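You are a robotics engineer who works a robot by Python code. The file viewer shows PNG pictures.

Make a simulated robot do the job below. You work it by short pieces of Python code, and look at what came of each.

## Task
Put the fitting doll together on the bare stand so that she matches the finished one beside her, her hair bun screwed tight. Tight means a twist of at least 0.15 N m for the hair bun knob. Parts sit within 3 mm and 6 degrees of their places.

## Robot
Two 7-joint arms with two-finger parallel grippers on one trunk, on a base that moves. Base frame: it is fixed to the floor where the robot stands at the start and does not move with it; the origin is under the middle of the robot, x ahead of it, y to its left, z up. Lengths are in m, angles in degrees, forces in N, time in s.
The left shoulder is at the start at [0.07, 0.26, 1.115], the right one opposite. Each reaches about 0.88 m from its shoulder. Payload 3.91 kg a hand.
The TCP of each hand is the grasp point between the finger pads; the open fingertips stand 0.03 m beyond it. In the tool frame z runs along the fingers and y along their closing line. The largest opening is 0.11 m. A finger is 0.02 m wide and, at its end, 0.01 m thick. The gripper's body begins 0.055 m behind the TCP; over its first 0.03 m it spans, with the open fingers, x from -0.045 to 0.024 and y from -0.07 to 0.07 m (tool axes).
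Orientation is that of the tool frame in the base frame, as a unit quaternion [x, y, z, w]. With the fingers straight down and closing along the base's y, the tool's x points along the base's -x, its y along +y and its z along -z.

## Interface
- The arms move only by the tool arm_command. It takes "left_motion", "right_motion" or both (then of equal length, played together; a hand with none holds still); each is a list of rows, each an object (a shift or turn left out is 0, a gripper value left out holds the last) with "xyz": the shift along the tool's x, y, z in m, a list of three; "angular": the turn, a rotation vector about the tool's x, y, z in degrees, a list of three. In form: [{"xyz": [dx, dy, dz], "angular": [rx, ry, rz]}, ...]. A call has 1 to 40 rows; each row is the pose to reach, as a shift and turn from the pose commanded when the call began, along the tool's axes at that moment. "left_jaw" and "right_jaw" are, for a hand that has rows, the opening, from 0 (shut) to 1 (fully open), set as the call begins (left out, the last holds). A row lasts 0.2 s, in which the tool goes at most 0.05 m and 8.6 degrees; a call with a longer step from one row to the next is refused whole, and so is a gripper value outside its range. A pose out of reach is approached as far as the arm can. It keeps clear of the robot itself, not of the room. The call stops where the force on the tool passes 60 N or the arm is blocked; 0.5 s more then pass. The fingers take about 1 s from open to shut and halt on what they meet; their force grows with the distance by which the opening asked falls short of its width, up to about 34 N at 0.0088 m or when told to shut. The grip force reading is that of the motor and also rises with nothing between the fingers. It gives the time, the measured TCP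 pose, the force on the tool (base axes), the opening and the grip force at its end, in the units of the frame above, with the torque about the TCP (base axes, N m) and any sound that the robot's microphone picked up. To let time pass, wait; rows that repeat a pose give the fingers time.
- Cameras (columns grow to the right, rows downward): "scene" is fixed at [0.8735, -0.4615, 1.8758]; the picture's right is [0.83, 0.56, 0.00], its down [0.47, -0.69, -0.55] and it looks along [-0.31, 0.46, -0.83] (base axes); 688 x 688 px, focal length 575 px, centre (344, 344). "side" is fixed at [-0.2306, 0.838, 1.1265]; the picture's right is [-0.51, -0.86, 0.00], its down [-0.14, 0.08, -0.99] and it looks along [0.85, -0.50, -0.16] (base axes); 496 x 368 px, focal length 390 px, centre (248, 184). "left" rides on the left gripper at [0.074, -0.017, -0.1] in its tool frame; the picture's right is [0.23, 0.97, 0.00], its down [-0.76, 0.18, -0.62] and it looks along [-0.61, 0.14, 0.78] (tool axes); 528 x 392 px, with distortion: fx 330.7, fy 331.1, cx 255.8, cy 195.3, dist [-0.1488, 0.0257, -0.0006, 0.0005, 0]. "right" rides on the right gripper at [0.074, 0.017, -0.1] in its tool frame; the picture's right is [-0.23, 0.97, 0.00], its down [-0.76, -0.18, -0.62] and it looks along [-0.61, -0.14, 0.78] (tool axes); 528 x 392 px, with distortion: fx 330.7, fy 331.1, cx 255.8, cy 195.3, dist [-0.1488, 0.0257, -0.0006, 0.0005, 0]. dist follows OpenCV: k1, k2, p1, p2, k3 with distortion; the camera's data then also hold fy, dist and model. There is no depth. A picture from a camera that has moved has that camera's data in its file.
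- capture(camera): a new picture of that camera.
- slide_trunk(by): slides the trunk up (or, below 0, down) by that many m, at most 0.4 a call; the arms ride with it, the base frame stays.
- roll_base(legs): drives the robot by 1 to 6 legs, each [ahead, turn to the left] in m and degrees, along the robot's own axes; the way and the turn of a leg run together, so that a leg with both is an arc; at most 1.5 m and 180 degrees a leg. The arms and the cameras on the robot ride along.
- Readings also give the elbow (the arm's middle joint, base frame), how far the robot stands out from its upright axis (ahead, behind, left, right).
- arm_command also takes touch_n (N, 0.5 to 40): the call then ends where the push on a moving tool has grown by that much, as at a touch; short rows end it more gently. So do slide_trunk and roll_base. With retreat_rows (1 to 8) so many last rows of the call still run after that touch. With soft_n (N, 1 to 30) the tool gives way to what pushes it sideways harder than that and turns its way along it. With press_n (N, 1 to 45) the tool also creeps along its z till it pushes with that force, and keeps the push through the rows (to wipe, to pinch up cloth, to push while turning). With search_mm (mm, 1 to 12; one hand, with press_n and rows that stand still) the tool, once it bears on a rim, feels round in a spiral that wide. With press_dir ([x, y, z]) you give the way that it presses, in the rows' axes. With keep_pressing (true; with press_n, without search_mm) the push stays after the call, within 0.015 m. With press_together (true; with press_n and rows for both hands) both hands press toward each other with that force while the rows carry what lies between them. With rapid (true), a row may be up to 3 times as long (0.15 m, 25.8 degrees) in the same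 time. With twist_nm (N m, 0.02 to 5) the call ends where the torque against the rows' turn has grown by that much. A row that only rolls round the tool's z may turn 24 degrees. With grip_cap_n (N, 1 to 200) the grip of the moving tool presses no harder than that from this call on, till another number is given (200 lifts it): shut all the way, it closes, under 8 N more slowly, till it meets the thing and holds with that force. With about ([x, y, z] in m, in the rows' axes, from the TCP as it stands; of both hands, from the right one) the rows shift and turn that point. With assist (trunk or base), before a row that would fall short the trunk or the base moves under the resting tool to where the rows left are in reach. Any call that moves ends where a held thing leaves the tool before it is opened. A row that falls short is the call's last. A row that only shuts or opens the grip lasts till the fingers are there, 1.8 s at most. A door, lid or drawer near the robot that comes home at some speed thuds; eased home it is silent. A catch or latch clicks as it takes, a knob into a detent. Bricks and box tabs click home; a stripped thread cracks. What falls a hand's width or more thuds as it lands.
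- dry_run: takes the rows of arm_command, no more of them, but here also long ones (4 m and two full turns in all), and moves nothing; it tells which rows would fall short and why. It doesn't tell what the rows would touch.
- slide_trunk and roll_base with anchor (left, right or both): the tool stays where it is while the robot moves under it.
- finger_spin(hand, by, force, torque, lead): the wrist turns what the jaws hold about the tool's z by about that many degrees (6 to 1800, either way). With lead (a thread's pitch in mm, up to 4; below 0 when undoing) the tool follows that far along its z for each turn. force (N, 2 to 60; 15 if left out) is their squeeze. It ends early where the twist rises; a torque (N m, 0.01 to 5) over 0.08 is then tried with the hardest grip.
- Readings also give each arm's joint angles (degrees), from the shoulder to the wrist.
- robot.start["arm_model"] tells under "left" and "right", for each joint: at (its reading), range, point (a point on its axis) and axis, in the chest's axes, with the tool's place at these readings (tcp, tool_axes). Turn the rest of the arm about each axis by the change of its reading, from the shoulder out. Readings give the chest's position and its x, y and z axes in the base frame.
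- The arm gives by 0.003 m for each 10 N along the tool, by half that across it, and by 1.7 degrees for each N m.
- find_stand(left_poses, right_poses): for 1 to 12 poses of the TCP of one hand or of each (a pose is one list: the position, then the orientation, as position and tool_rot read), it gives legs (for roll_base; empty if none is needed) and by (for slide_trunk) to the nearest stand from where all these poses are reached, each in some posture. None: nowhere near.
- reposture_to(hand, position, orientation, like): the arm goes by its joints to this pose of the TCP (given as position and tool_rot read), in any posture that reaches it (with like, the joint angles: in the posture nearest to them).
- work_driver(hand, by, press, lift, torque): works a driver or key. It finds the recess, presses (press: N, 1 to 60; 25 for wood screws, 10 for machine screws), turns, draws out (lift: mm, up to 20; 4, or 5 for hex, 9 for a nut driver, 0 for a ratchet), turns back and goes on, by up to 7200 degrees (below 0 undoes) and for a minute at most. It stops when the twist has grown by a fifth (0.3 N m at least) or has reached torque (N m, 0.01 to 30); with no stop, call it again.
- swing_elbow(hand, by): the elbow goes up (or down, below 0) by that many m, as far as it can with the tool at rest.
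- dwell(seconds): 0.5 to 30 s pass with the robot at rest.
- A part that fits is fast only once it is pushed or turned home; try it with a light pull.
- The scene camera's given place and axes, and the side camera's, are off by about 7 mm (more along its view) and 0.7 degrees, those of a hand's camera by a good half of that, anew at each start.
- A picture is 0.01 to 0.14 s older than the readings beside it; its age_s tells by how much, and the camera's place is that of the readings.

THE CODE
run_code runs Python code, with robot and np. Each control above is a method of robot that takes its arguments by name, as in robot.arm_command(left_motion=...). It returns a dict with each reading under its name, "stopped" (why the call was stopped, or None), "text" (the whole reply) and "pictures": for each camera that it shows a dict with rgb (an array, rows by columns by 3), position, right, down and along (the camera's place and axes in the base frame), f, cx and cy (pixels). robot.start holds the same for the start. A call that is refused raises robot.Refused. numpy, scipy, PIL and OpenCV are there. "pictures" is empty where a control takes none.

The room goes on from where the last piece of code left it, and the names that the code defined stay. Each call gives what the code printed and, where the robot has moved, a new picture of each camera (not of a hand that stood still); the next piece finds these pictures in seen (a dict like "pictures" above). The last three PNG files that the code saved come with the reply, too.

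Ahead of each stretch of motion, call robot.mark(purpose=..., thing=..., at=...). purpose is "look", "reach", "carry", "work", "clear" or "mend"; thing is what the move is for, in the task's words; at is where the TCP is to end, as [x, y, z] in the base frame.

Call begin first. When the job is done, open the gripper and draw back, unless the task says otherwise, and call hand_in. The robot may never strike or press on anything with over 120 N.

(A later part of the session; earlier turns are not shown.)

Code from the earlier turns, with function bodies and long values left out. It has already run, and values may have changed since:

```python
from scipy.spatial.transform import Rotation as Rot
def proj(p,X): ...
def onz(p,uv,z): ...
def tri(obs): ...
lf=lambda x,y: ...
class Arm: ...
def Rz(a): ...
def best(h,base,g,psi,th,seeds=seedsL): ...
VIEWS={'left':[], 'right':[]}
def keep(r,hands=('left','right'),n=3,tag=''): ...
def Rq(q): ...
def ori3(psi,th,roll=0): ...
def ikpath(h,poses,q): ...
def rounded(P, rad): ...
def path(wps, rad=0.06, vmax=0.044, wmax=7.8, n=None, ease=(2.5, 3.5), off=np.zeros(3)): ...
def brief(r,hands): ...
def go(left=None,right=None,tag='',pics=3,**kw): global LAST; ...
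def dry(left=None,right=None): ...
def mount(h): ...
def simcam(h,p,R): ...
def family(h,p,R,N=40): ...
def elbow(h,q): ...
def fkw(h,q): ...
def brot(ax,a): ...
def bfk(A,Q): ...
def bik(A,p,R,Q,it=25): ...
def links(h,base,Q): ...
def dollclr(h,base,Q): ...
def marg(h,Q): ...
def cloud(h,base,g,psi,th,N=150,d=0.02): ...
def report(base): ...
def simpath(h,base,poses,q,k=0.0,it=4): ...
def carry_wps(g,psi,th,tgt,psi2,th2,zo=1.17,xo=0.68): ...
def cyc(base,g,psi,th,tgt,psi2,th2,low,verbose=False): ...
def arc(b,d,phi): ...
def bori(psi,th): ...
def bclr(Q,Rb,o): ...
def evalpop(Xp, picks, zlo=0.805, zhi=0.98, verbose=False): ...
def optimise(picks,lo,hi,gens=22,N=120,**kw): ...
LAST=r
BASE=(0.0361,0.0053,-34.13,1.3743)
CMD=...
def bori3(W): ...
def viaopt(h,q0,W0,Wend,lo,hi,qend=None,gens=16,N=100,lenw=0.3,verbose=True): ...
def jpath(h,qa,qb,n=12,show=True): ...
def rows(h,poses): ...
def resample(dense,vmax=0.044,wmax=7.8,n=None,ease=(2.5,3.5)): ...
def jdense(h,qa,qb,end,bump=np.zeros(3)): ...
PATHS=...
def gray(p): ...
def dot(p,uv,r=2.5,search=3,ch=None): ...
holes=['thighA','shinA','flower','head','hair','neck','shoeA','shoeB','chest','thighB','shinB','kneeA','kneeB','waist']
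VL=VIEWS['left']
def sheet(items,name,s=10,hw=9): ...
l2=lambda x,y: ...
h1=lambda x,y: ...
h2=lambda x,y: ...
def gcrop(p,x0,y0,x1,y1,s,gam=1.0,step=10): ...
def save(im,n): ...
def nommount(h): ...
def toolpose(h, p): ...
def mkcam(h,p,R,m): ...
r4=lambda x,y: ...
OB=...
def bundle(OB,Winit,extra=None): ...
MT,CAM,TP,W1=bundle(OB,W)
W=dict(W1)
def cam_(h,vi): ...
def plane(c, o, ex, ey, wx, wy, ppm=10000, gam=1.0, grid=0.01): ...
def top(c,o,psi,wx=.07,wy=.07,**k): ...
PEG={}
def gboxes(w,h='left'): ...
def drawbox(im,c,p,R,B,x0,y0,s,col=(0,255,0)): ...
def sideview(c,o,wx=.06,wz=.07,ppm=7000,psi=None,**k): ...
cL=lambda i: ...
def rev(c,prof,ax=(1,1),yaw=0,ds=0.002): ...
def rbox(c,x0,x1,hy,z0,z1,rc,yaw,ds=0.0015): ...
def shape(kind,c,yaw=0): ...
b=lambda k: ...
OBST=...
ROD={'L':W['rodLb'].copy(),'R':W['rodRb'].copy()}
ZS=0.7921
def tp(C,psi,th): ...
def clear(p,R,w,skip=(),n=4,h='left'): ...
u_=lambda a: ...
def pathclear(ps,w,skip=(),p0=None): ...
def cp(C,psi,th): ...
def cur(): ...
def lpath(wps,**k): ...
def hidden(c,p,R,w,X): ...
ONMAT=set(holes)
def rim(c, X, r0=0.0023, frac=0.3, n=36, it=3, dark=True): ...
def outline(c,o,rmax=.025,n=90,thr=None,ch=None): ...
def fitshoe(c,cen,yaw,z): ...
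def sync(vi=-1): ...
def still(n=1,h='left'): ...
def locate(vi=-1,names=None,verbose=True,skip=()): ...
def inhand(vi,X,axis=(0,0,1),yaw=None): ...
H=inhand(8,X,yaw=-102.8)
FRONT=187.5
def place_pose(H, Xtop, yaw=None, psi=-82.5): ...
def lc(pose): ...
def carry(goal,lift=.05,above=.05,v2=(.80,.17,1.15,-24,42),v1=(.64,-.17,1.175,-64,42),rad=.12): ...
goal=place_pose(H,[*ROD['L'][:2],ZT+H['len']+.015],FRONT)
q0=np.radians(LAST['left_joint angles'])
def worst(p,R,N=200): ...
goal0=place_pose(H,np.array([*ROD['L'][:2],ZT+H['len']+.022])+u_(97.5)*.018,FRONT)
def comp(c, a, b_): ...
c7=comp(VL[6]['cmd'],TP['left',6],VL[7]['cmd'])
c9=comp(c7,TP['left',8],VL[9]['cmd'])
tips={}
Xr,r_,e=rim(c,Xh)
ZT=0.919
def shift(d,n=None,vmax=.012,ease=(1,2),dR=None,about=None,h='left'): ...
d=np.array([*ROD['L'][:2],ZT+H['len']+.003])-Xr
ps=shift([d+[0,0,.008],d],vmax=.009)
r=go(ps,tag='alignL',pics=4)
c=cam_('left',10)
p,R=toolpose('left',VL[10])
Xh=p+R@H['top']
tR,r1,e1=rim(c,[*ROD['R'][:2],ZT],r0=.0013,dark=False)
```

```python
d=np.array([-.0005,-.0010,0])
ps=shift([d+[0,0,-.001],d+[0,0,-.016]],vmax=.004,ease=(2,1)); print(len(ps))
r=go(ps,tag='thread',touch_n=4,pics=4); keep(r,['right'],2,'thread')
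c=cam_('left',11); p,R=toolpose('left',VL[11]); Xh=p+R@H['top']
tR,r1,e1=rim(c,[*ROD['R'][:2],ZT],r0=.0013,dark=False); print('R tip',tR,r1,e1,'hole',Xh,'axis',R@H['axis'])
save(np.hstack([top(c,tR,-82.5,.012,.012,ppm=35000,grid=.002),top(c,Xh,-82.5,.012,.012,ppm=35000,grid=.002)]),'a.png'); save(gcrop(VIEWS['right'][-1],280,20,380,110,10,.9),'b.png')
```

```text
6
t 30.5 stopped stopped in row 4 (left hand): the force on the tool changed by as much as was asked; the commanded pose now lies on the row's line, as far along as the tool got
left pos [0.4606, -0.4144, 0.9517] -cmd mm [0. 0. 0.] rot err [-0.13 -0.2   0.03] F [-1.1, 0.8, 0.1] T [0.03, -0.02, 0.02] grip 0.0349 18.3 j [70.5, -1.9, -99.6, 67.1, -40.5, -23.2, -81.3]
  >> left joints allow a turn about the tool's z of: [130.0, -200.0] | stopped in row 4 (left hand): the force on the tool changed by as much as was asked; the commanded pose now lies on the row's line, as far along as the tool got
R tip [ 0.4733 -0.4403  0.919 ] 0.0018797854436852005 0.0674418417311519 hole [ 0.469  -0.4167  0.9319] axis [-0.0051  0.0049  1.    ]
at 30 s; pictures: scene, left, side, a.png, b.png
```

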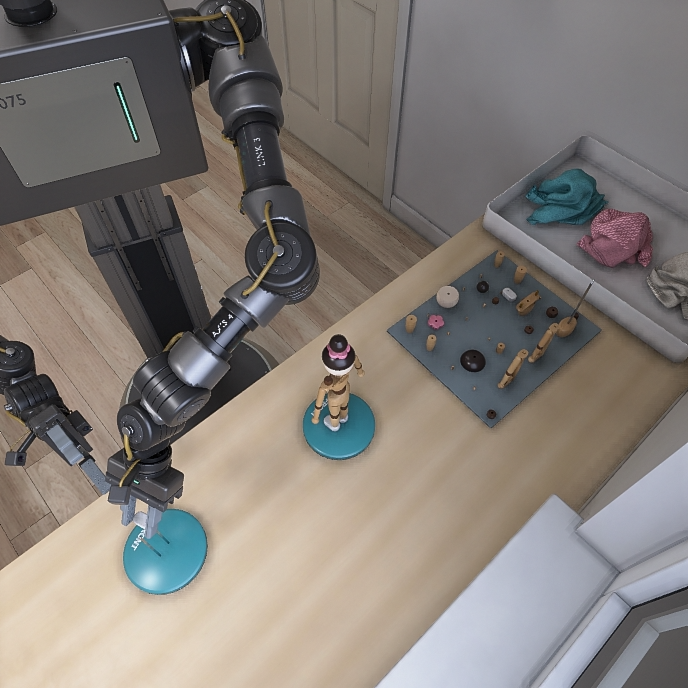

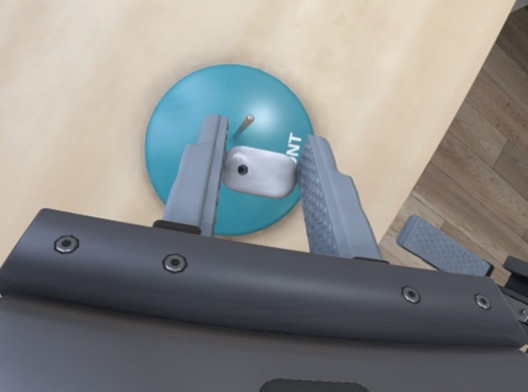

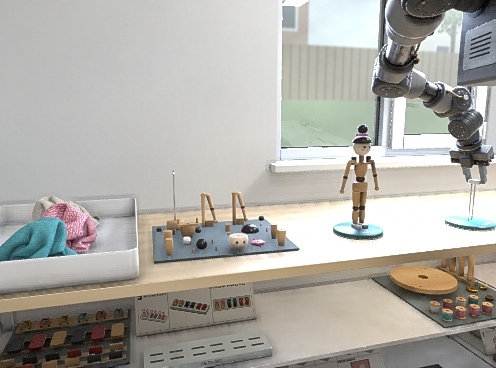

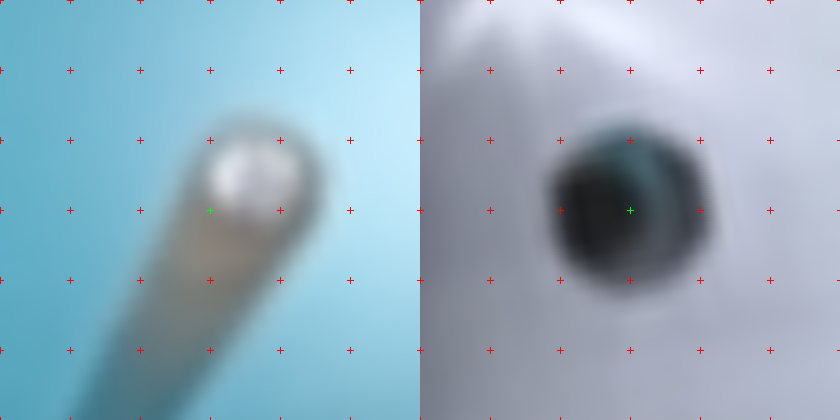

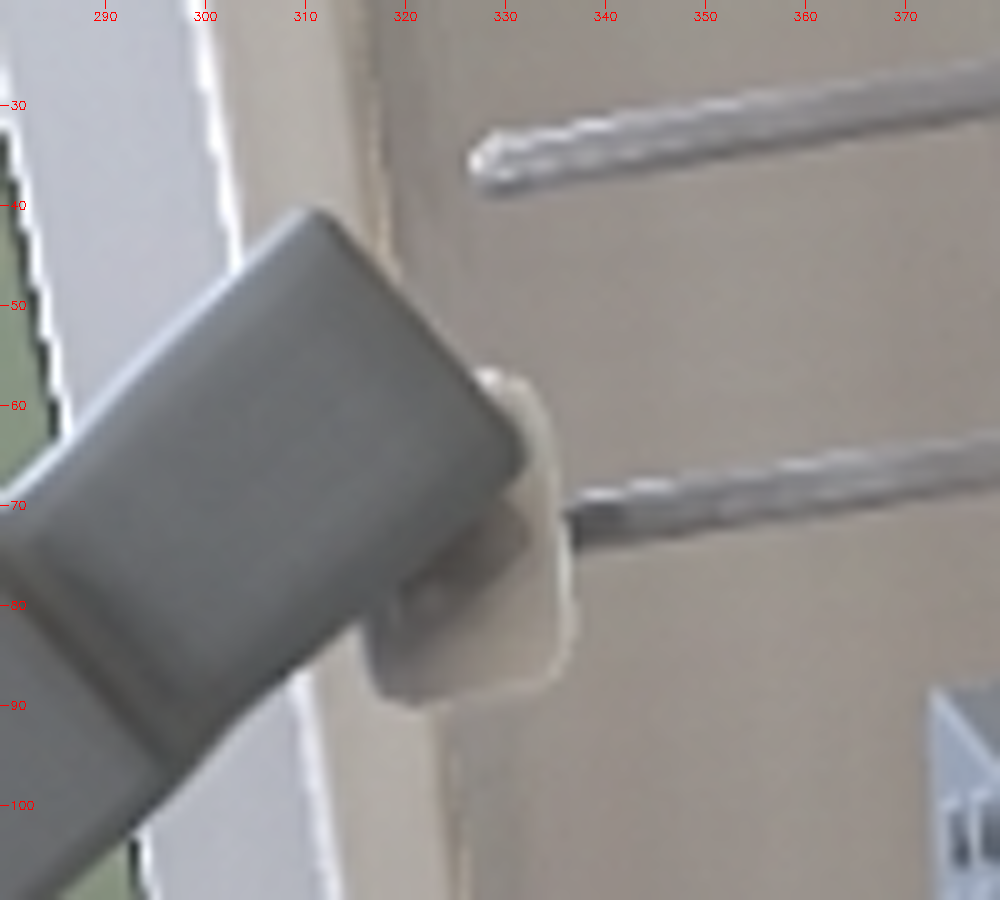

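```python
ps=shift(np.array([0,0,-.129]),vmax=.005,ease=(1,3)); print(len(ps),pathclear(ps[::4],.035)); 
r=go(ps,tag='down',touch_n=8,pics=3); keep(r,['right'],2,'down')
p,R=toolpose('left',VL[-1]); print('hole top',p+R@H['top'],'axis',R@H['axis'])
save(gcrop(VIEWS['right'][-1],428,0,528,90,10,.9),'b.png')
```

```text
28 [((7.7, 2), 'rodL'), ((8.0, 2), 'rodR')]
t 36.6 stopped stopped in row 28 (left hand): the force on the tool changed by as much as was asked; the commanded pose now lies on the row's line, as far along as the tool got
left pos [0.4596, -0.4157, 0.8269] -cmd mm [0. 0. 0.] rot err [-0.13 -0.2   0.03] F [0.4, 0.4, 0.9] T [0.03, 0.0, 0.0] grip 0.0349 18.4 j [58.3, -10.0, -107.5, 40.9, -25.4, -12.5, -93.8]
  >> left joints allow a turn about the tool's z of: [110.0, -160.0] | stopped in row 28 (left hand): the force on the tool changed by as much as was asked; the commanded pose now lies on the row's line, as far along as the tool got
hole top [ 0.4684 -0.417   0.8067] axis [-0.0025  0.0056  1.    ]
at 37 s; pictures: scene, left, side, b.png
```

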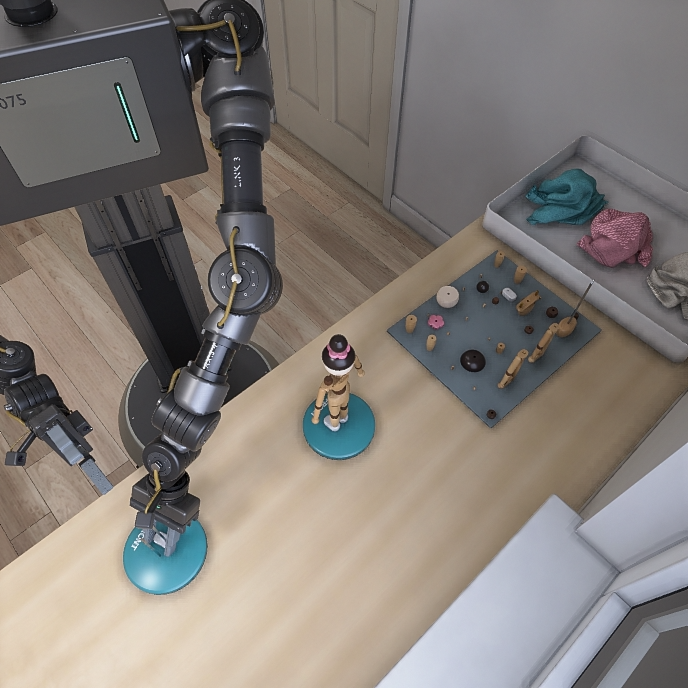

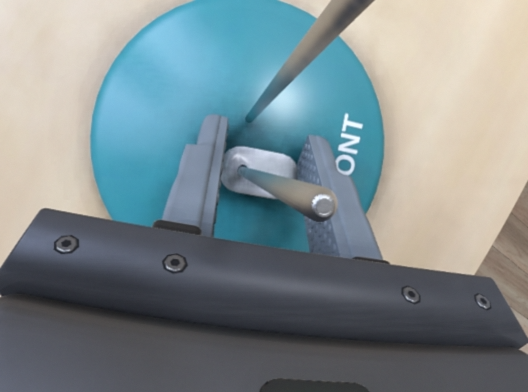

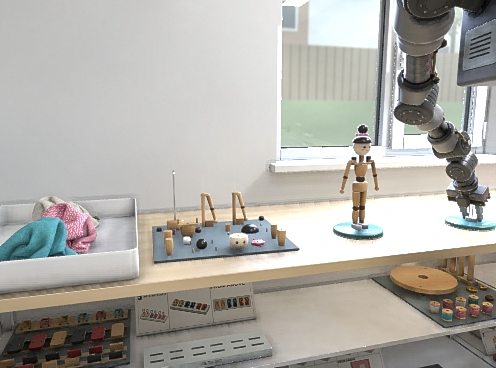

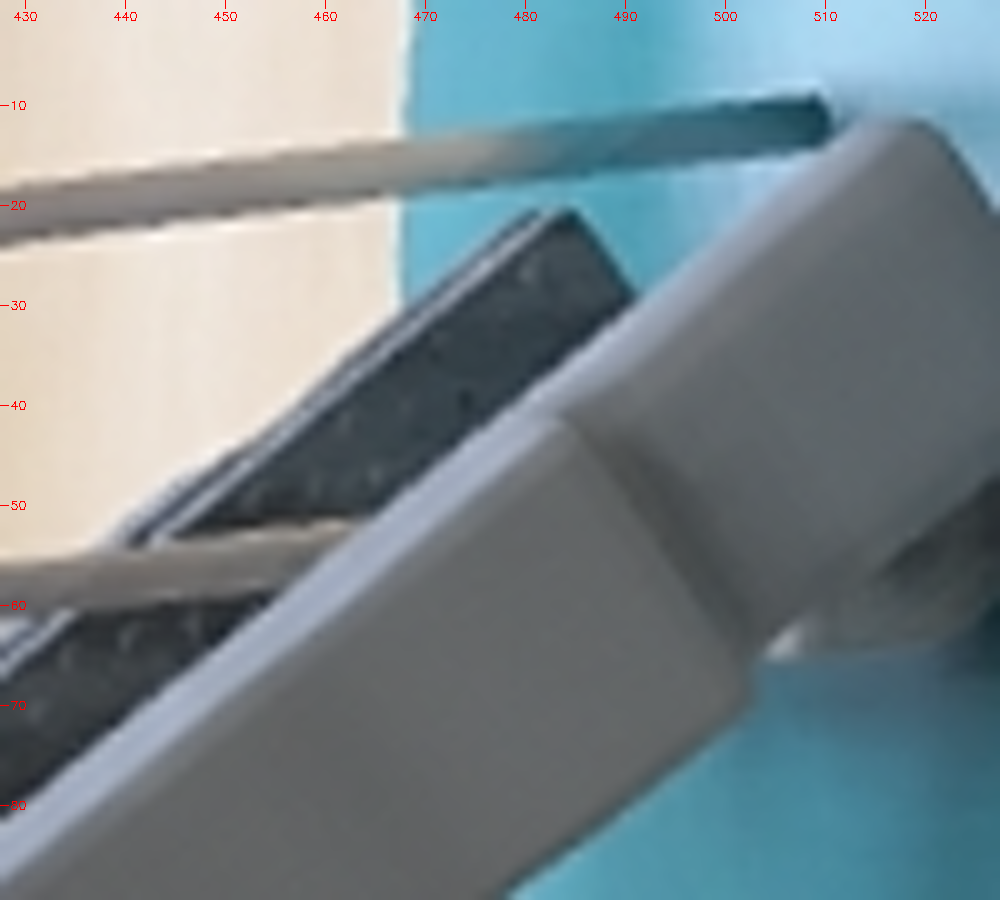

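```python
f=R@H['fwd']; print('shoe yaw',np.degrees(np.arctan2(f[1],f[0]))%360)
ERR=np.array([-.0005,.0018,-.0006])
CMD['left']=(p-ERR,CMD['left'][1]); ZS=0.792
OBST['S_shoeL']=shape('shoe',ROD['L'],FRONT)
def fetch(pre,psi,th,back=.03,up=.06,v1=(.64,-.17,1.175,-62,42),v2=None,above=.06,behind=.015,hold=1,rad=.12,first=None):
    c0=cur(); z=c0[1][:,2]; bk=-np.array([z[0],z[1],0]); bk/=max(np.linalg.norm(bk),1e-6)
    if v2 is None: v2=(.80,.17,1.15,-24+(psi+16)*.3,42)
    w1=first if first is not None else c0[0]+bk*back+[0,0,up]
    w=[(w1,c0[1])]+([cp(v1[:3],*v1[3:])] if v1 else [])+[cp(v2[:3],*v2[3:]),cp(np.array(pre)+[0,0,above]-u_(psi)*behind,psi,th),cp(pre,psi,th)]
    ps=lpath(w,rad=[up*.7]+[rad]*(len(w)-3)+[above*.8],ease=(3,4))
    return [CMD['left']]*hold+ps
def check(ps,w,skip=()):
    Q,E=simpath('left',BASE,ps,np.radians(LAST['left_joint angles']))
    print(len(ps),'rows; margin',marg('left',Q).min().round(),'err',E.max().round(4),'doll',dollclr('left',BASE,Q).min().round(3),'end',np.degrees(Q[-1]).round(),pathclear(ps,w,skip)); 
    t=robot.dry_run(left_motion=rows('left',ps))['text'] if len(ps)<=40 else 'too long'; print(t); return 'every row' in t
yB=-20.7; CB=b('shoeB')+u_(yB)*.0082+u_(yB+90)*.003+[0,0,.003]
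for th in (44,46,48): print(th,clear(*tp(CB,yB+90,th),.042))
for dz,bk in ((.03,0),(.03,.01),(.03,.02),(.05,.02),(.015,0)): print(dz,bk,clear(*tp(CB+[0,0,dz]-u_(yB+90)*bk,yB+90,46),.042))
preB=CB+[0,0,.03]-u_(yB+90)*.012-ERR
ps=fetch(preB,yB+90,46,back=.03,up=.12); check(ps,.042)
```

```text
shoe yaw 187.3369761171088
44 [(2.7, 'shoeB', 2), (3.0, 'chest', 6), (3.9, 'pB', 2), (14.2, 'bun', 3)]
46 [(2.7, 'shoeB', 2), (3.1, 'chest', 6), (3.5, 'pB', 2), (13.1, 'bun', 3)]
48 [(2.7, 'shoeB', 2), (3.2, 'pB', 2), (3.3, 'chest', 6), (12.0, 'bun', 3)]
0.03 0 [(8.0, 'chest', 5), (18.2, 'shoeB', 2), (21.1, 'thighB', 2), (25.4, 'pB', 2)]
0.03 0.01 [(8.0, 'chest', 5), (18.4, 'shoeB', 2), (22.9, 'pB', 2), (28.1, 'bun', 2)]
0.03 0.02 [(8.7, 'chest', 5), (20.5, 'shoeB', 2), (22.3, 'bun', 2), (23.6, 'pB', 2)]
0.05 0.02 [(16.9, 'chest', 5), (37.0, 'bun', 2), (39.3, 'shoeB', 2), (43.2, 'pB', 2)]
0.015 0 [(4.1, 'shoeB', 2), (5.8, 'chest', 6), (13.5, 'pB', 2), (22.0, 'thighB', 2)]
35 rows; margin 4.0 err 0.0 doll 0.066 end [  53.   57. -109.   55.  -54.  -34.   23.] [((3.0, 5), 'S_shoeL'), ((7.0, 5), 'chest'), ((7.1, 0), 'rodL'), ((11.0, 2), 'rodR')]
every row is in reach
at 37 s; pictures: scene, side
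```

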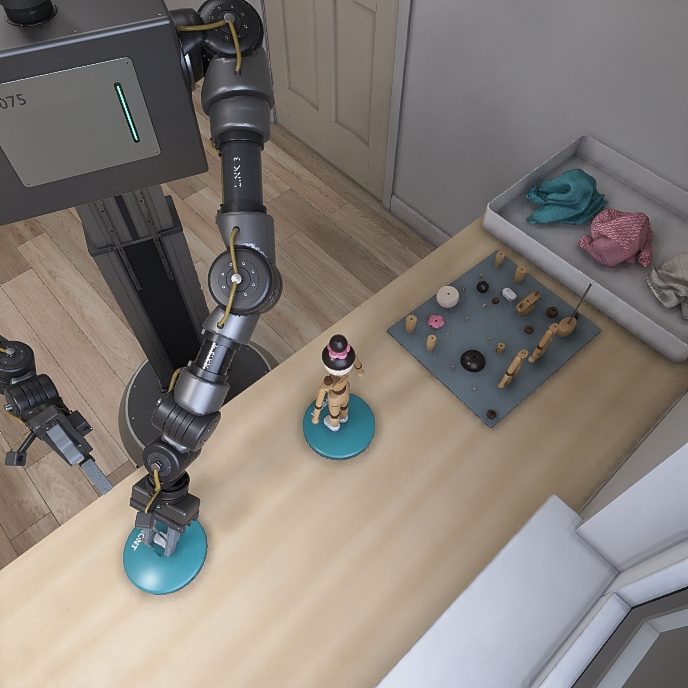

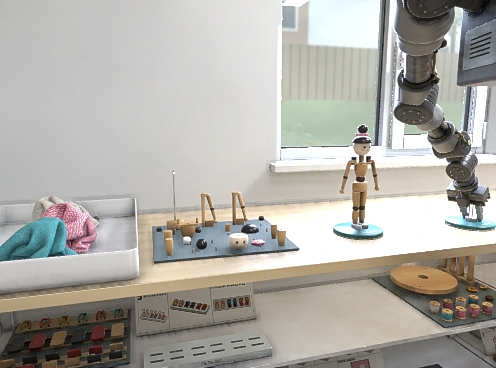

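```python
robot.mark(purpose='clear',thing='first shoe',at=CMD['left'][0].tolist())
r=go(still(),tag='open',left_jaw=.043/.11,pics=2); IM_open=VL[-1]
preB=CB+[0,0,.042]-u_(yB+90)*.018-ERR
ps=fetch(preB,yB+90,46,back=.035,up=.13,hold=0)
if check(ps,.043):
    robot.mark(purpose='reach',thing='second shoe',at=tp(CB,yB+90,46)[0].tolist())
    r=go(ps,tag='preB',pics=4); locate()
    c=cam_('left',len(VL)-1); print(fitshoe(c,W['shoeB']+u_(yB)*.008,yB,.794))
    save(top(c,W['shoeB']-[0,0,.004],yB+90,.12,.1,ppm=9000),'a.png')
keep(r,['right'],2,'preB'); save(gcrop(VIEWS['right'][-1],428,0,528,90,10,.9),'b.png')
```

```text
t 37.5 stopped None
left pos [0.4604, -0.4159, 0.828] -cmd mm [-0.4  0.9  0.2] rot err [-0.13 -0.2   0.03] F [0.2, 0.7, 0.8] T [0.0, -0.01, 0.0] grip 0.0431 0.1 j [58.2, -10.2, -107.5, 40.7, -25.4, -12.5, -93.8]
  >> left joints allow a turn about the tool's z of: [110.0, -160.0]
34 rows; margin 2.0 err 0.0 doll 0.065 end [  55.   58. -109.   59.  -57.  -36.   25.] [((4.3, 5), 'S_shoeL'), ((10.0, 0), 'rodL'), ((10.9, 5), 'chest'), ((11.9, 2), 'rodR')]
every row is in reach
t 44.6 stopped None
left pos [0.7395, 0.4305, 0.8567] -cmd mm [-0.2  1.4 -0.9] rot err [ 0.04 -0.06 -0.04] F [-1.3, -0.1, -0.6] T [0.03, 0.02, -0.02] grip 0.0431 0.2 j [54.8, 58.2, -108.2, 58.0, -56.5, -35.8, 24.6]
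  >> left joints allow a turn about the tool's z of: [210.0, -360.0]
view 14 shift [ 1.2 -0.2 -0.4] [0.01 0.01 0.01] true-cmd [ 0.9  1.6 -0.9] [-0.04 -0.02  0.08] {'chest': [-0.2, 0.2], 'thighB': [0.0, 0.1], 'shinB': [-0.1, -0.1], 'waist': [-0.2, 0.0], 'shoeB': [0.4, -0.0], 'kneeA': [0.2, -0.2]}
(array([  0.7492,   0.4584, -20.0813,   0.0183,   0.0115,   0.0096]), np.float64(0.09942716406534033))
at 45 s; pictures: scene, left, side, a.png, b.png
```

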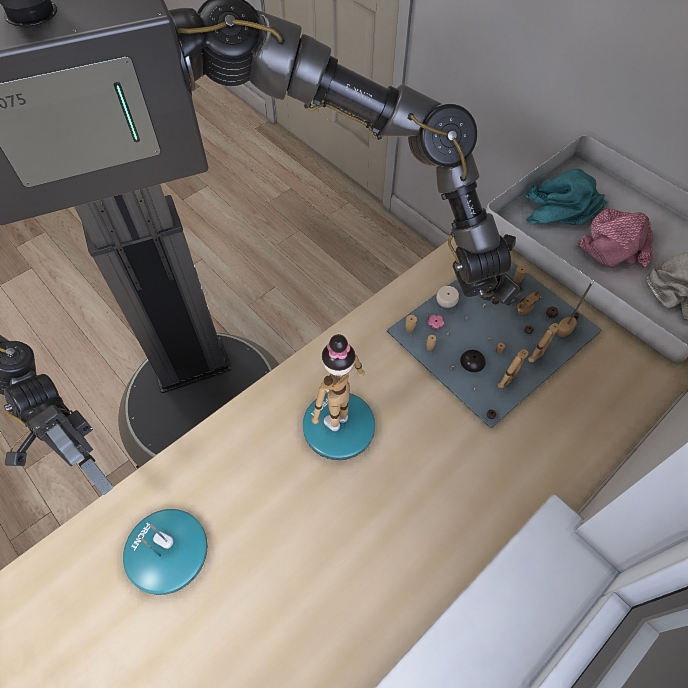

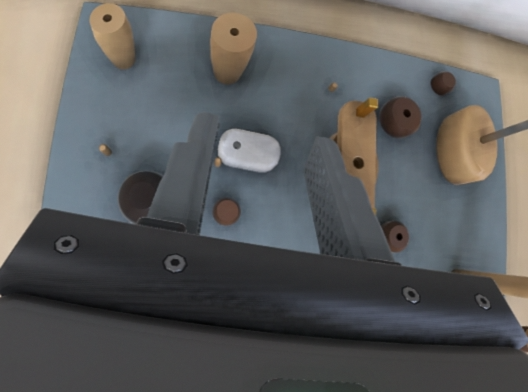

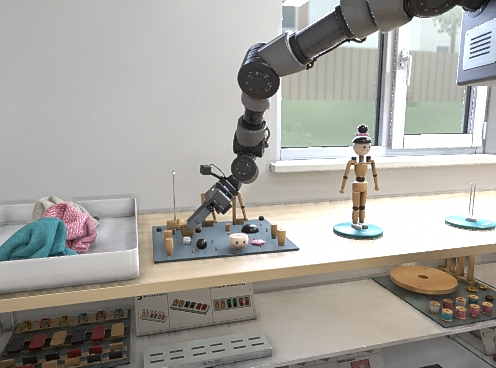

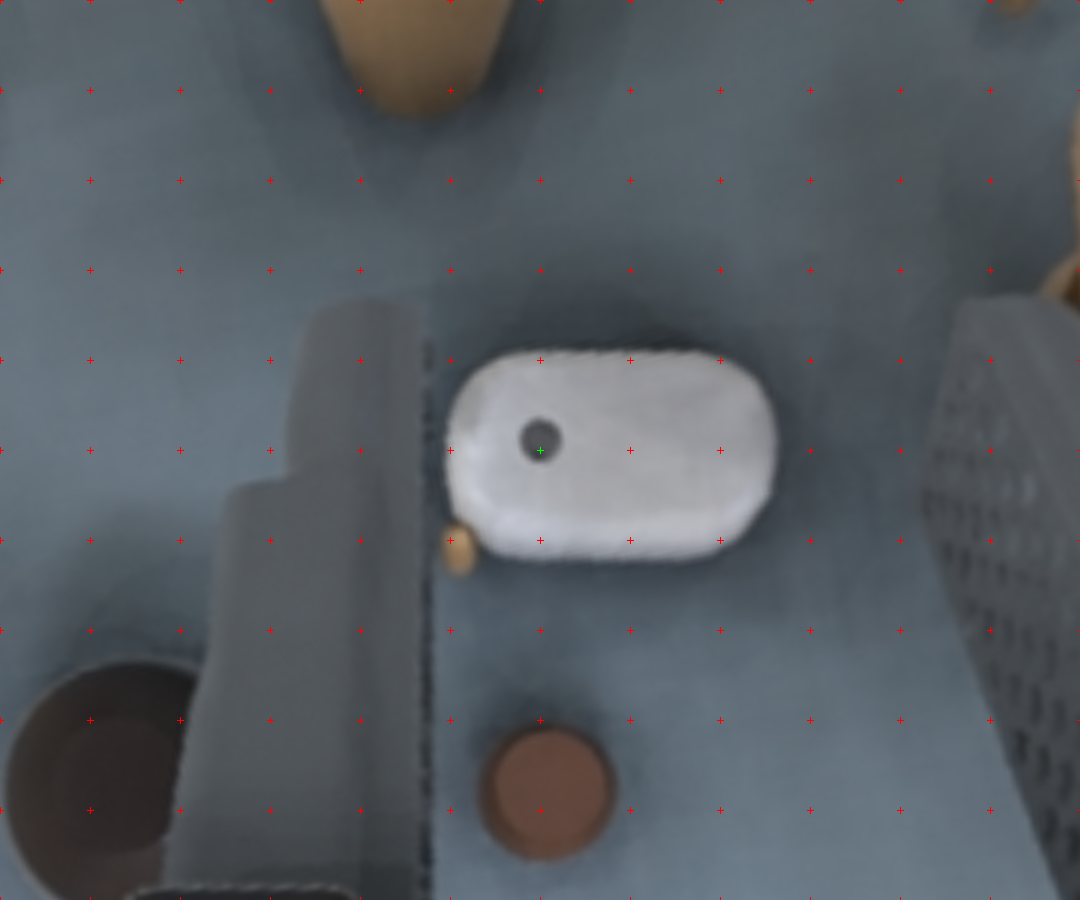

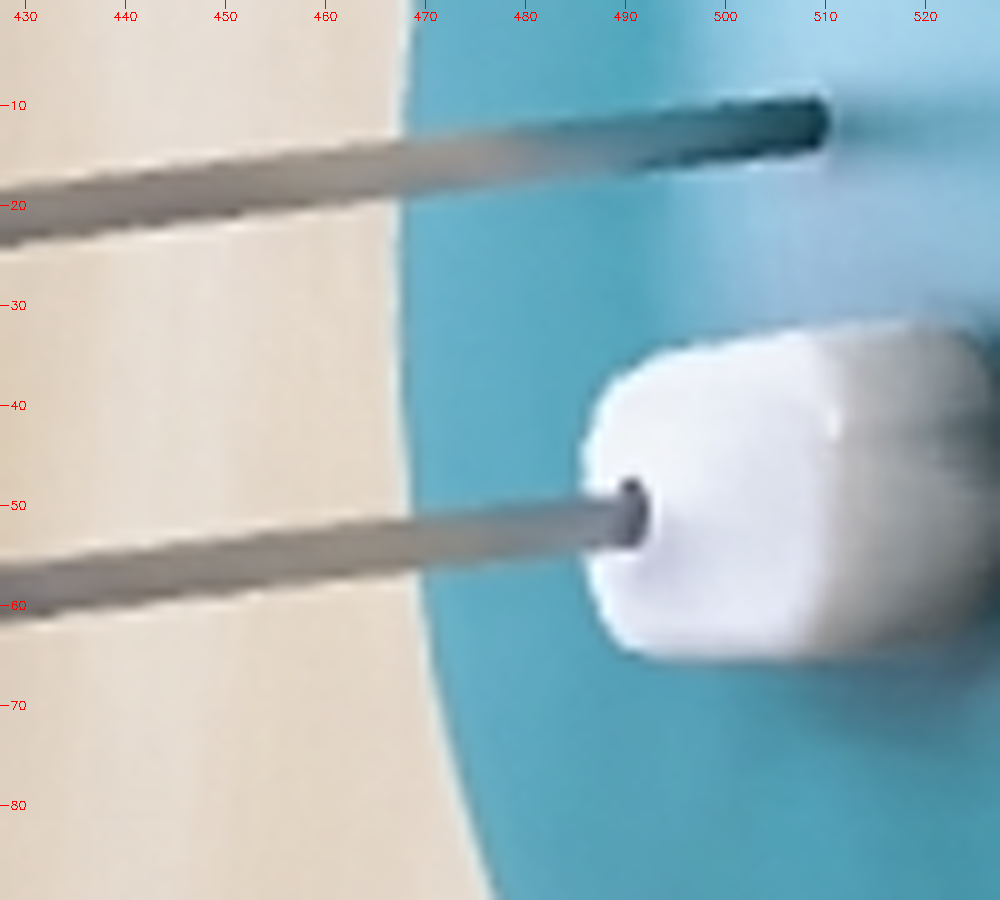

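```python
for vi in (6,7,8,14):
    for k,uv in VL[vi]['ob']: OB.append((('left',vi),k,uv,0.15))
z=dot(VL[3],(384.5,64.6),r=1.4,search=1); OB.append((('left',3),'kneeB',z[:2],.2))
for vi,k,uv in ((4,'kneeB',(368.8,51)),(3,'kneeA',(515.8,12.3)),(3,'neck',(471.3,7)),(4,'waist',(522.3,6.8))):
    z=dot(VL[vi],uv,r=1.4,search=1); OB.append((('left',vi),k,uv if z is None else z[:2],.25))
c9=cam_('left',9); c10=cam_('left',10)
OB+=[(('left',9),'rodRt',(242.5,92.0),.15),(('left',9),'rodLt',(234,136.5),.15),(('left',9),'rodRb',(231.2,119.8),.5),(('left',10),'rodRt',proj(c10,[.4721,-.4406,.919])[0],.15),(('left',12),'rodRb',(247.5,121),.8),(('left',12),'rodLt',(322.5,206.5),1.0)]
MT,CAM2,TP2,W2=bundle(OB,{**W,**{k:W1[k] for k in W1}})
for k in W2:
    if k in holes or k.startswith('rod'): print(k,W2[k],((W2[k]-W[k])*1000).round(1))
CAM.update(CAM2);TP.update(TP2);W.update(W2)
c=cam_('left',14); save(gcrop(VL[14],310,60,528,270,6,.7),'a.png')
```

```text
rms 0.51 mountL [-0.0009 -0.0045 -0.0022 -0.004   0.0017  0.0005] +- [0.0004 0.0002 0.0007 0.0009 0.001  0.0011] 
mountR [-0.0079  0.005   0.0019 -0.0003  0.001  -0.0018] finger [-0.0005 -0.0002  0.0004]
('left', 0) [0.  0.3 0.4] [ 0.03 -0.   -0.01] px rms 0.11
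('left', 1) [ 0.2 -0.2 -0.2] [ 0.   -0.03 -0.04] px rms 0.1
('left', 3) [-0.1  0.3  0.2] [0.03 0.   0.  ] px rms 0.05
('left', 4) [ 0.1 -0.1 -0.1] [-0.01 -0.01 -0.02] px rms 0.05
('left', 5) [-0.9 -0.1 -0.1] [ 0.01  0.04 -0.  ] px rms 0.07
('left', 6) [-0.1 -0.  -0.9] [-0.02  0.   -0.02] px rms 0.03
('left', 7) [-0.  -0.1  0.3] [0.02 0.   0.06] px rms 0.04
('left', 8) [-0.3  0.   0.6] [-0.01 -0.    0.01] px rms 0.01
('left', 9) [ 0.3 -0.7 -0.2] [-0.02 -0.01  0.  ] px rms 0.22
('left', 10) [-0.1 -0.   0. ] [-0.  0. -0.] px rms 0.0
('left', 12) [0.1 0.1 0.1] [-0.05  0.01 -0.  ] px rms 0.81
('left', 14) [ 0.7 -0.2 -0.1] [ 0.    0.   -0.01] px rms 0.04
('right', 0) [-0.3  0.   0.1] [ 0.01  0.02 -0.02] px rms 0.27
('right', 5) [ 0.3  0.6 -0.2] [-0.03 -0.01  0.01] px rms 0.28
('scene', 0) [4.2 0.7 4.1] [-0.53 -0.68 -0.68] px rms 0.23
('side', 0) [-4.5  5.1 -0.4] [ 0.17  0.26 -0.15] px rms 0.19
chest [0.7966 0.4356 0.8277] [-0.7 -0.   0.7]
flower [0.6407 0.2939 0.7934] [-0.6  0.3  0.8]
hair [0.7591 0.2477 0.8058] [-0.9  0.4  0.9]
head [0.6337 0.3583 0.8227] [-0.5  0.2  0.8]
kneeA [0.8287 0.3902 0.8   ] [-1.2  0.   1.1]
kneeB [0.8496 0.149  0.7999] [-1.   0.5  1.1]
neck [0.7958 0.3051 0.8079] [-0.8  0.2  0.7]
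rodLb [ 0.4688 -0.4158  0.7933] [-0.6  2.5  1.2]
rodLt [ 0.4688 -0.4158  0.9185] [-0.6  2.5  1. ]
rodRb [ 0.472  -0.4405  0.7934] [-0.7  2.7  1.2]
rodRt [ 0.472  -0.4407  0.9185] [-0.7  2.5  1. ]
rodtip [0.8976 0.4369 0.9692] [-1.2 -0.1  0.4]
shinA [0.6627 0.2249 0.8278] [-0.7  0.4  0.7]
shinB [0.6839 0.5313 0.8273] [-0.4 -0.1  0.4]
shoeA [0.7097 0.379  0.8   ] [-0.9  0.1  1.2]
shoeB [0.7411 0.4613 0.7999] [-0.8 -0.1  1.1]
thighA [0.6004 0.2431 0.8301] [-0.5  0.4  0.7]
thighB [0.7462 0.5128 0.8301] [-0.6 -0.2  0.7]
waist [0.8541 0.4657 0.8018] [-1.2 -0.3  1.4]
at 45 s; pictures: a.png
```

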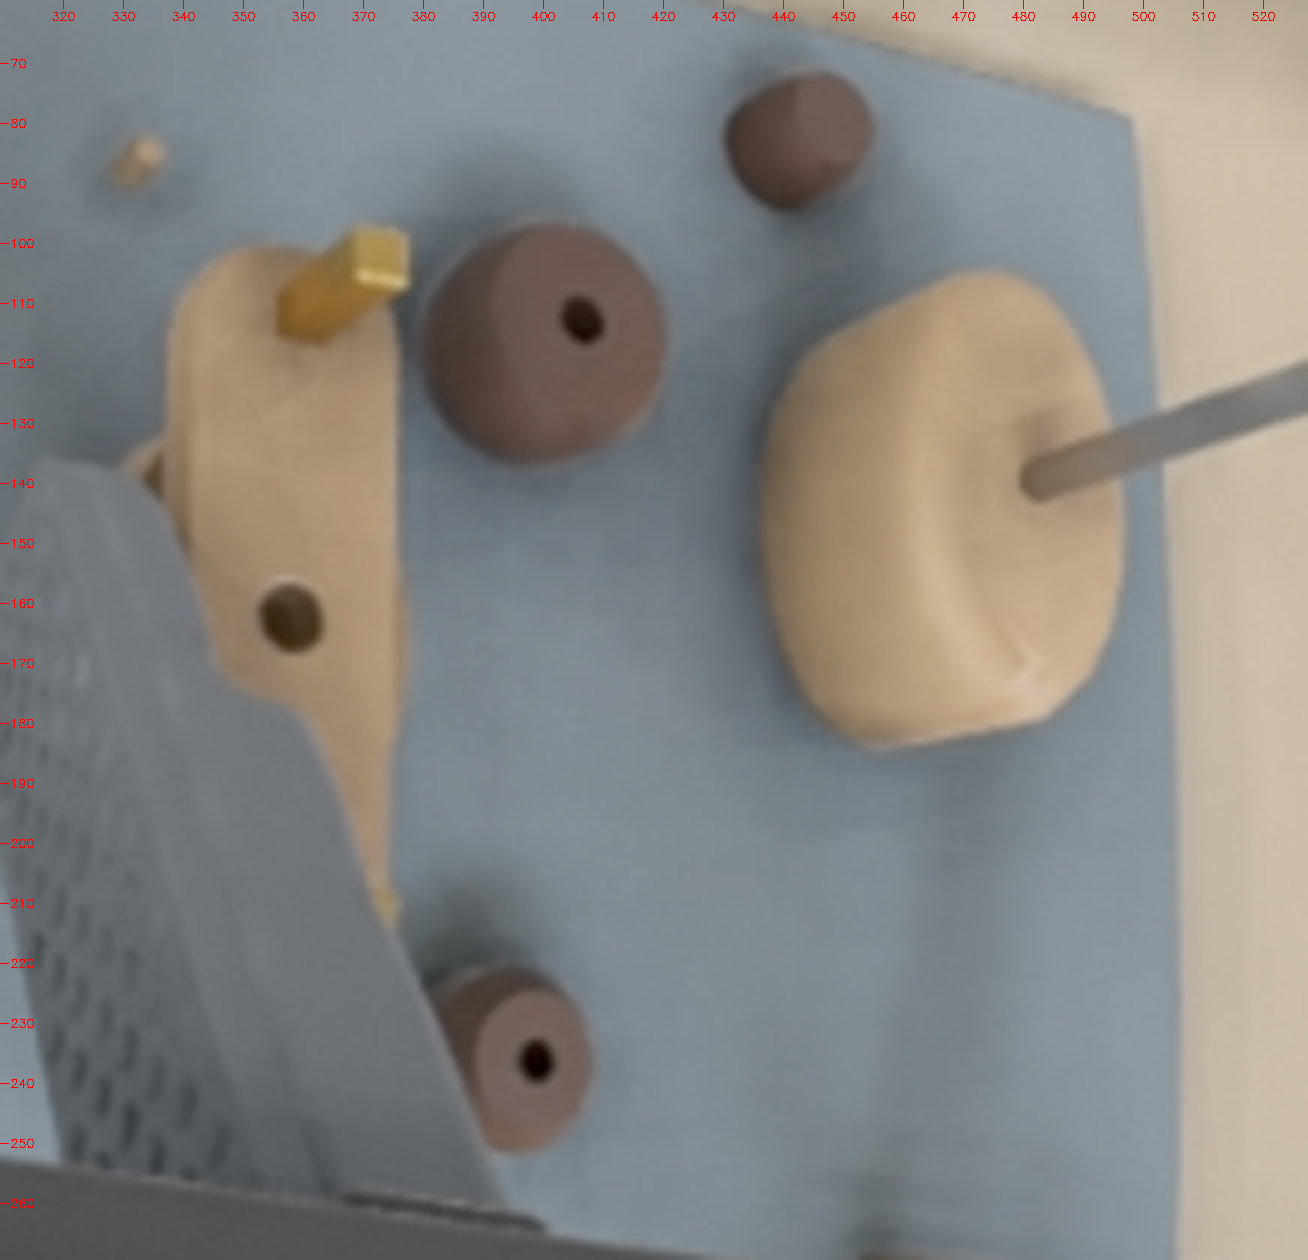

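```python
ZM=0.7855; ZS=0.7933; ZT=0.9187
ROD={'L':np.array([.4688,-.4158,ZS]),'R':np.array([.4720,-.4406,ZS])}
dW=np.array([-.0009,0,.001])
for k in ('arm1','arm2','hand1','hand2','sh1','pelvis','capB','capAc'): W[k]=W[k]+dW
for k in PEG: PEG[k]=PEG[k]+dW*[1,1,.7]
for vi in (3,4): pass
W['pinB'],e=tri([(cL(14),(372.8,102.6)),(cL(5),h1(539,62)),(cL(0),lf(793,911))]); print('pinB top',W['pinB'],e)
W['pinA'],e=tri([(cL(5),h1(838,122)),(cL(0),lf(665,858)),(cL(1),(263.3,150.8))]); print('pinA top',W['pinA'],e)
W['pelvis'],e=tri([(cL(1),(264.3,191.8)),(cL(4),(513.6,33.4)),(cL(14),(482.5,139.6))]); print('pelvis',W['pelvis'],e)
W['capBt'],e=tri([(cL(14),(448.6,80)),(cL(1),(285.5,192))]); print('capB top',W['capBt'],e)
save(np.hstack([top(cL(14),W['chest'],74,.05,.09),top(cL(5),W['chest'],74,.05,.09)]),'a.png')
save(np.hstack([top(cL(14),W['pelvis'],74,.06,.07,ppm=7000),top(cL(1),W['pelvis'],74,.06,.07,ppm=7000),top(cL(4),W['pelvis'],74,.06,.07,ppm=7000)]),'b.png')
```

```text
pinB top [0.8058 0.4623 0.8393] [array([-0.5,  0.8]), array([-0.6,  0.5]), array([-0.2,  0.4])]
pinA top [0.7859 0.4083 0.8437] [array([1. , 1.9]), array([ 0.2, -0.1]), array([0.1, 1.1])]
pelvis [0.8958 0.4381 0.8164] [array([-0. ,  0.2]), array([ 0. , -0.1]), array([-0.5,  0.2])]
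capB top [0.8954 0.4853 0.8032] [array([-0.1, -0.2]), array([-0.1,  0. ])]
at 45 s; pictures: a.png, b.png
```

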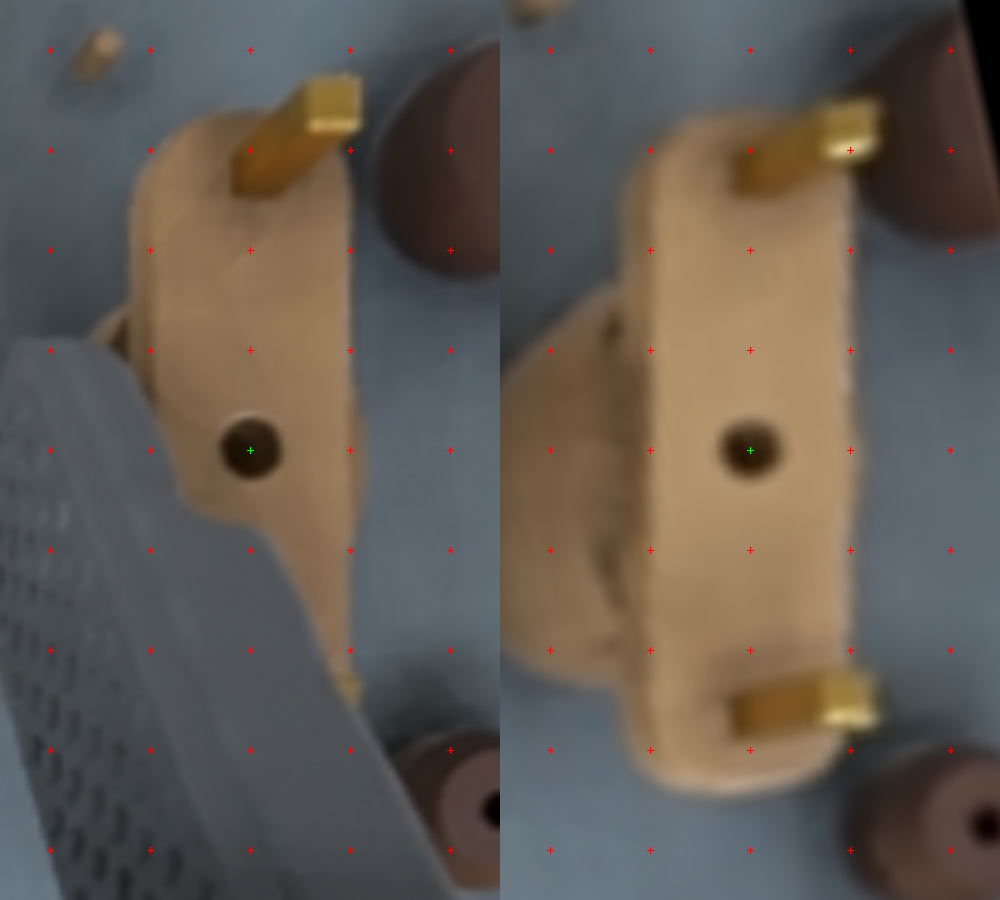

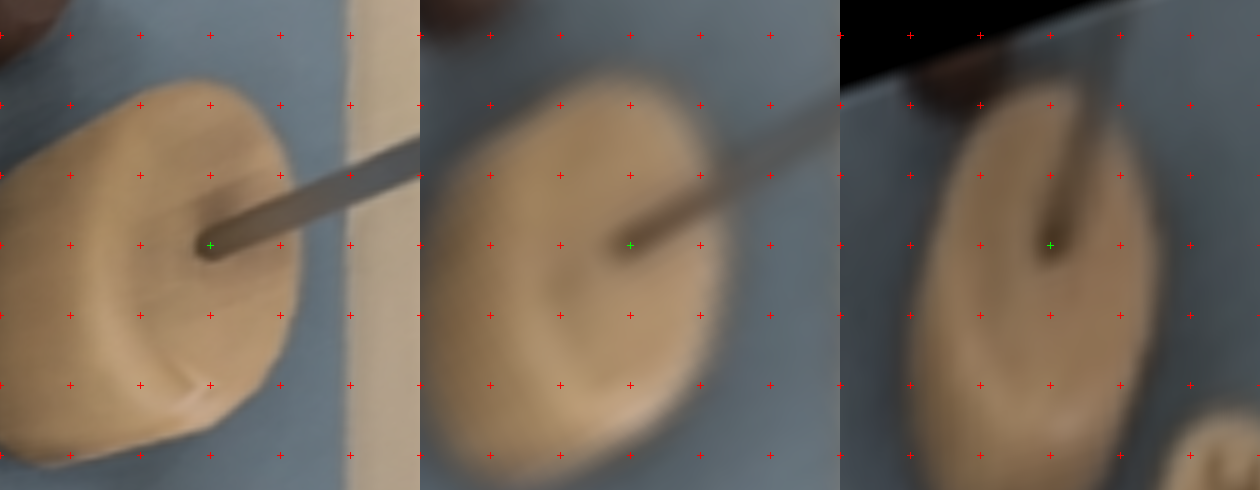

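```python
_shape=shape
def shape(kind,c,yaw=0):
    c=np.array(c,float)
    if kind=='chest': return np.vstack([rev(c,[(0,.013),(.02,.02),(.038,.021)],(1,.65),yaw),rbox(c,-.034,.034,.0102,.0375,.0422,.007,yaw)]+[rbox(c+Rz(yaw)@[s*.027,0,0],-.0024,.0024,.0024,.042,.058,.0003,yaw) for s in (-1,1)])
    if kind=='shoe': return rbox(c,-.0103,.0266,.0105,0,.0145,.0095,yaw)
    return _shape(kind,c,yaw)
b=lambda k:np.array([W[k][0],W[k][1],ZM])
OBST.update({'shoeB':shape('shoe',b('shoeB'),-20.4),'chest':shape('chest',b('chest'),73.6),'pelvis':shape('pelvis',b('pelvis'),74),'capA':shape('cap',b('capAc')),'capB':shape('cap',b('capB')),'S_shoeL':shape('shoe',ROD['L'],FRONT)})
for k in ('shinA','shinB','kneeA','kneeB','thighA','thighB'): OBST[k]=shape(k[:-1],b(k))
for k in ('waist','neck','head','hair','flower','bun'): OBST[k]=shape(k,b(k))
for k,v in PEG.items(): OBST[k]=rev(np.array([v[0],v[1],ZM]),[(0,.002),(v[2]+.0005-ZM,.002)],ds=.001)
for k in ROD: OBST['rod'+k]=rev(ROD[k],[(0,.002),(ZT-ZS,.002)])
def seterr(vi=-1):
    global ERR
    ERR=TP['left',vi%len(VL)][0]-CMD['left'][0]; return ERR
def true(ps): return [(p+ERR,R) for p,R in ps]
def pclear(ps,w,skip=()): return pathclear(true(ps),w,skip,p0=(CMD['left'][0]+ERR,CMD['left'][1]))
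print(seterr())
yB=-20.4; CB=b('shoeB')+u_(yB)*.0076+u_(yB+90)*.002+[0,0,.0028]
ps=lpath([cp(CB+[0,0,.014]-u_(yB+90)*.004-ERR,yB+90,46),cp(CB-ERR,yB+90,46)],rad=.012,vmax=.013,ease=(1.5,3)); print(len(ps),pclear(ps,.043))
```

```text
[ 0.0003  0.0016 -0.0007]
6 [((2.5, 5), 'shoeB'), ((3.3, 6), 'chest'), ((3.9, 2), 'pB'), ((12.1, 3), 'bun')]
at 45 s; pictures: none, as the robot has not moved
```

```python
r=go(ps,tag='atB',touch_n=5,pics=2); locate()
if not r['stopped']:
    r=go(still(),tag='gripB',left_jaw=0,grip_cap_n=20,pics=4); ONMAT.discard('shoeB'); locate(); vi=len(VL)-1
    c=cam_('left',vi); X,r_,e=rim(c,W['shoeB']); print(X,W['shoeB'],r_,e); fs=fitshoe(c,CB,yB,.795); print(fs)
    save(np.hstack([top(cam_('left',vi-1),W['shoeB'],yB+90,.06,.06),top(c,W['shoeB'],yB+90,.06,.06)]),'a.png')
```

```text
t 46.8 stopped None
left pos [0.7447, 0.4473, 0.8157] -cmd mm [ 1.2  2.1 -1.3] rot err [-0.05  0.07 -0.37] F [-0.2, 0.0, 0.5] T [0.02, 0.05, 0.0] grip 0.0431 0.1 j [48.6, 52.5, -108.7, 44.6, -48.5, -29.7, 19.6]
  >> left joints allow a turn about the tool's z of: [210.0, -360.0]
view 15 shift [-0.5 -1.1 -0.1] [0.01 0.   0.06] true-cmd [ 0.   1.3 -1. ] [-0.08  0.12 -0.37] {'chest': [0.1, 0.2], 'waist': [-0.1, -0.8], 'shoeB': [0.0, 0.1]}
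t 47.8 stopped None
left pos [0.7447, 0.4469, 0.8161] -cmd mm [ 1.2  1.7 -0.9] rot err [-0.    0.06  0.25] F [0.0, -0.5, 0.3] T [-0.02, 0.0, -0.02] grip 0.0352 19.7 j [48.6, 52.4, -108.4, 44.2, -48.9, -29.6, 19.8]
  >> left joints allow a turn about the tool's z of: [210.0, -360.0]
view 16 shift [-0.6 -0.9  0.1] [0.02 0.01 0.04] true-cmd [ 0.   1.1 -0.5] [-0.12  0.07  0.09] {'chest': [0.1, 0.4], 'waist': [-0.2, -0.7]}
[0.7412 0.4613 0.7999] [0.7411 0.4613 0.7999] 0.0019844492126318046 0.06633451296636073
(array([  0.7482,   0.4582, -20.6123,   0.0184,   0.0114,   0.0099]), np.float64(0.10347650092516758))
at 48 s; pictures: scene, left, side, a.png
```

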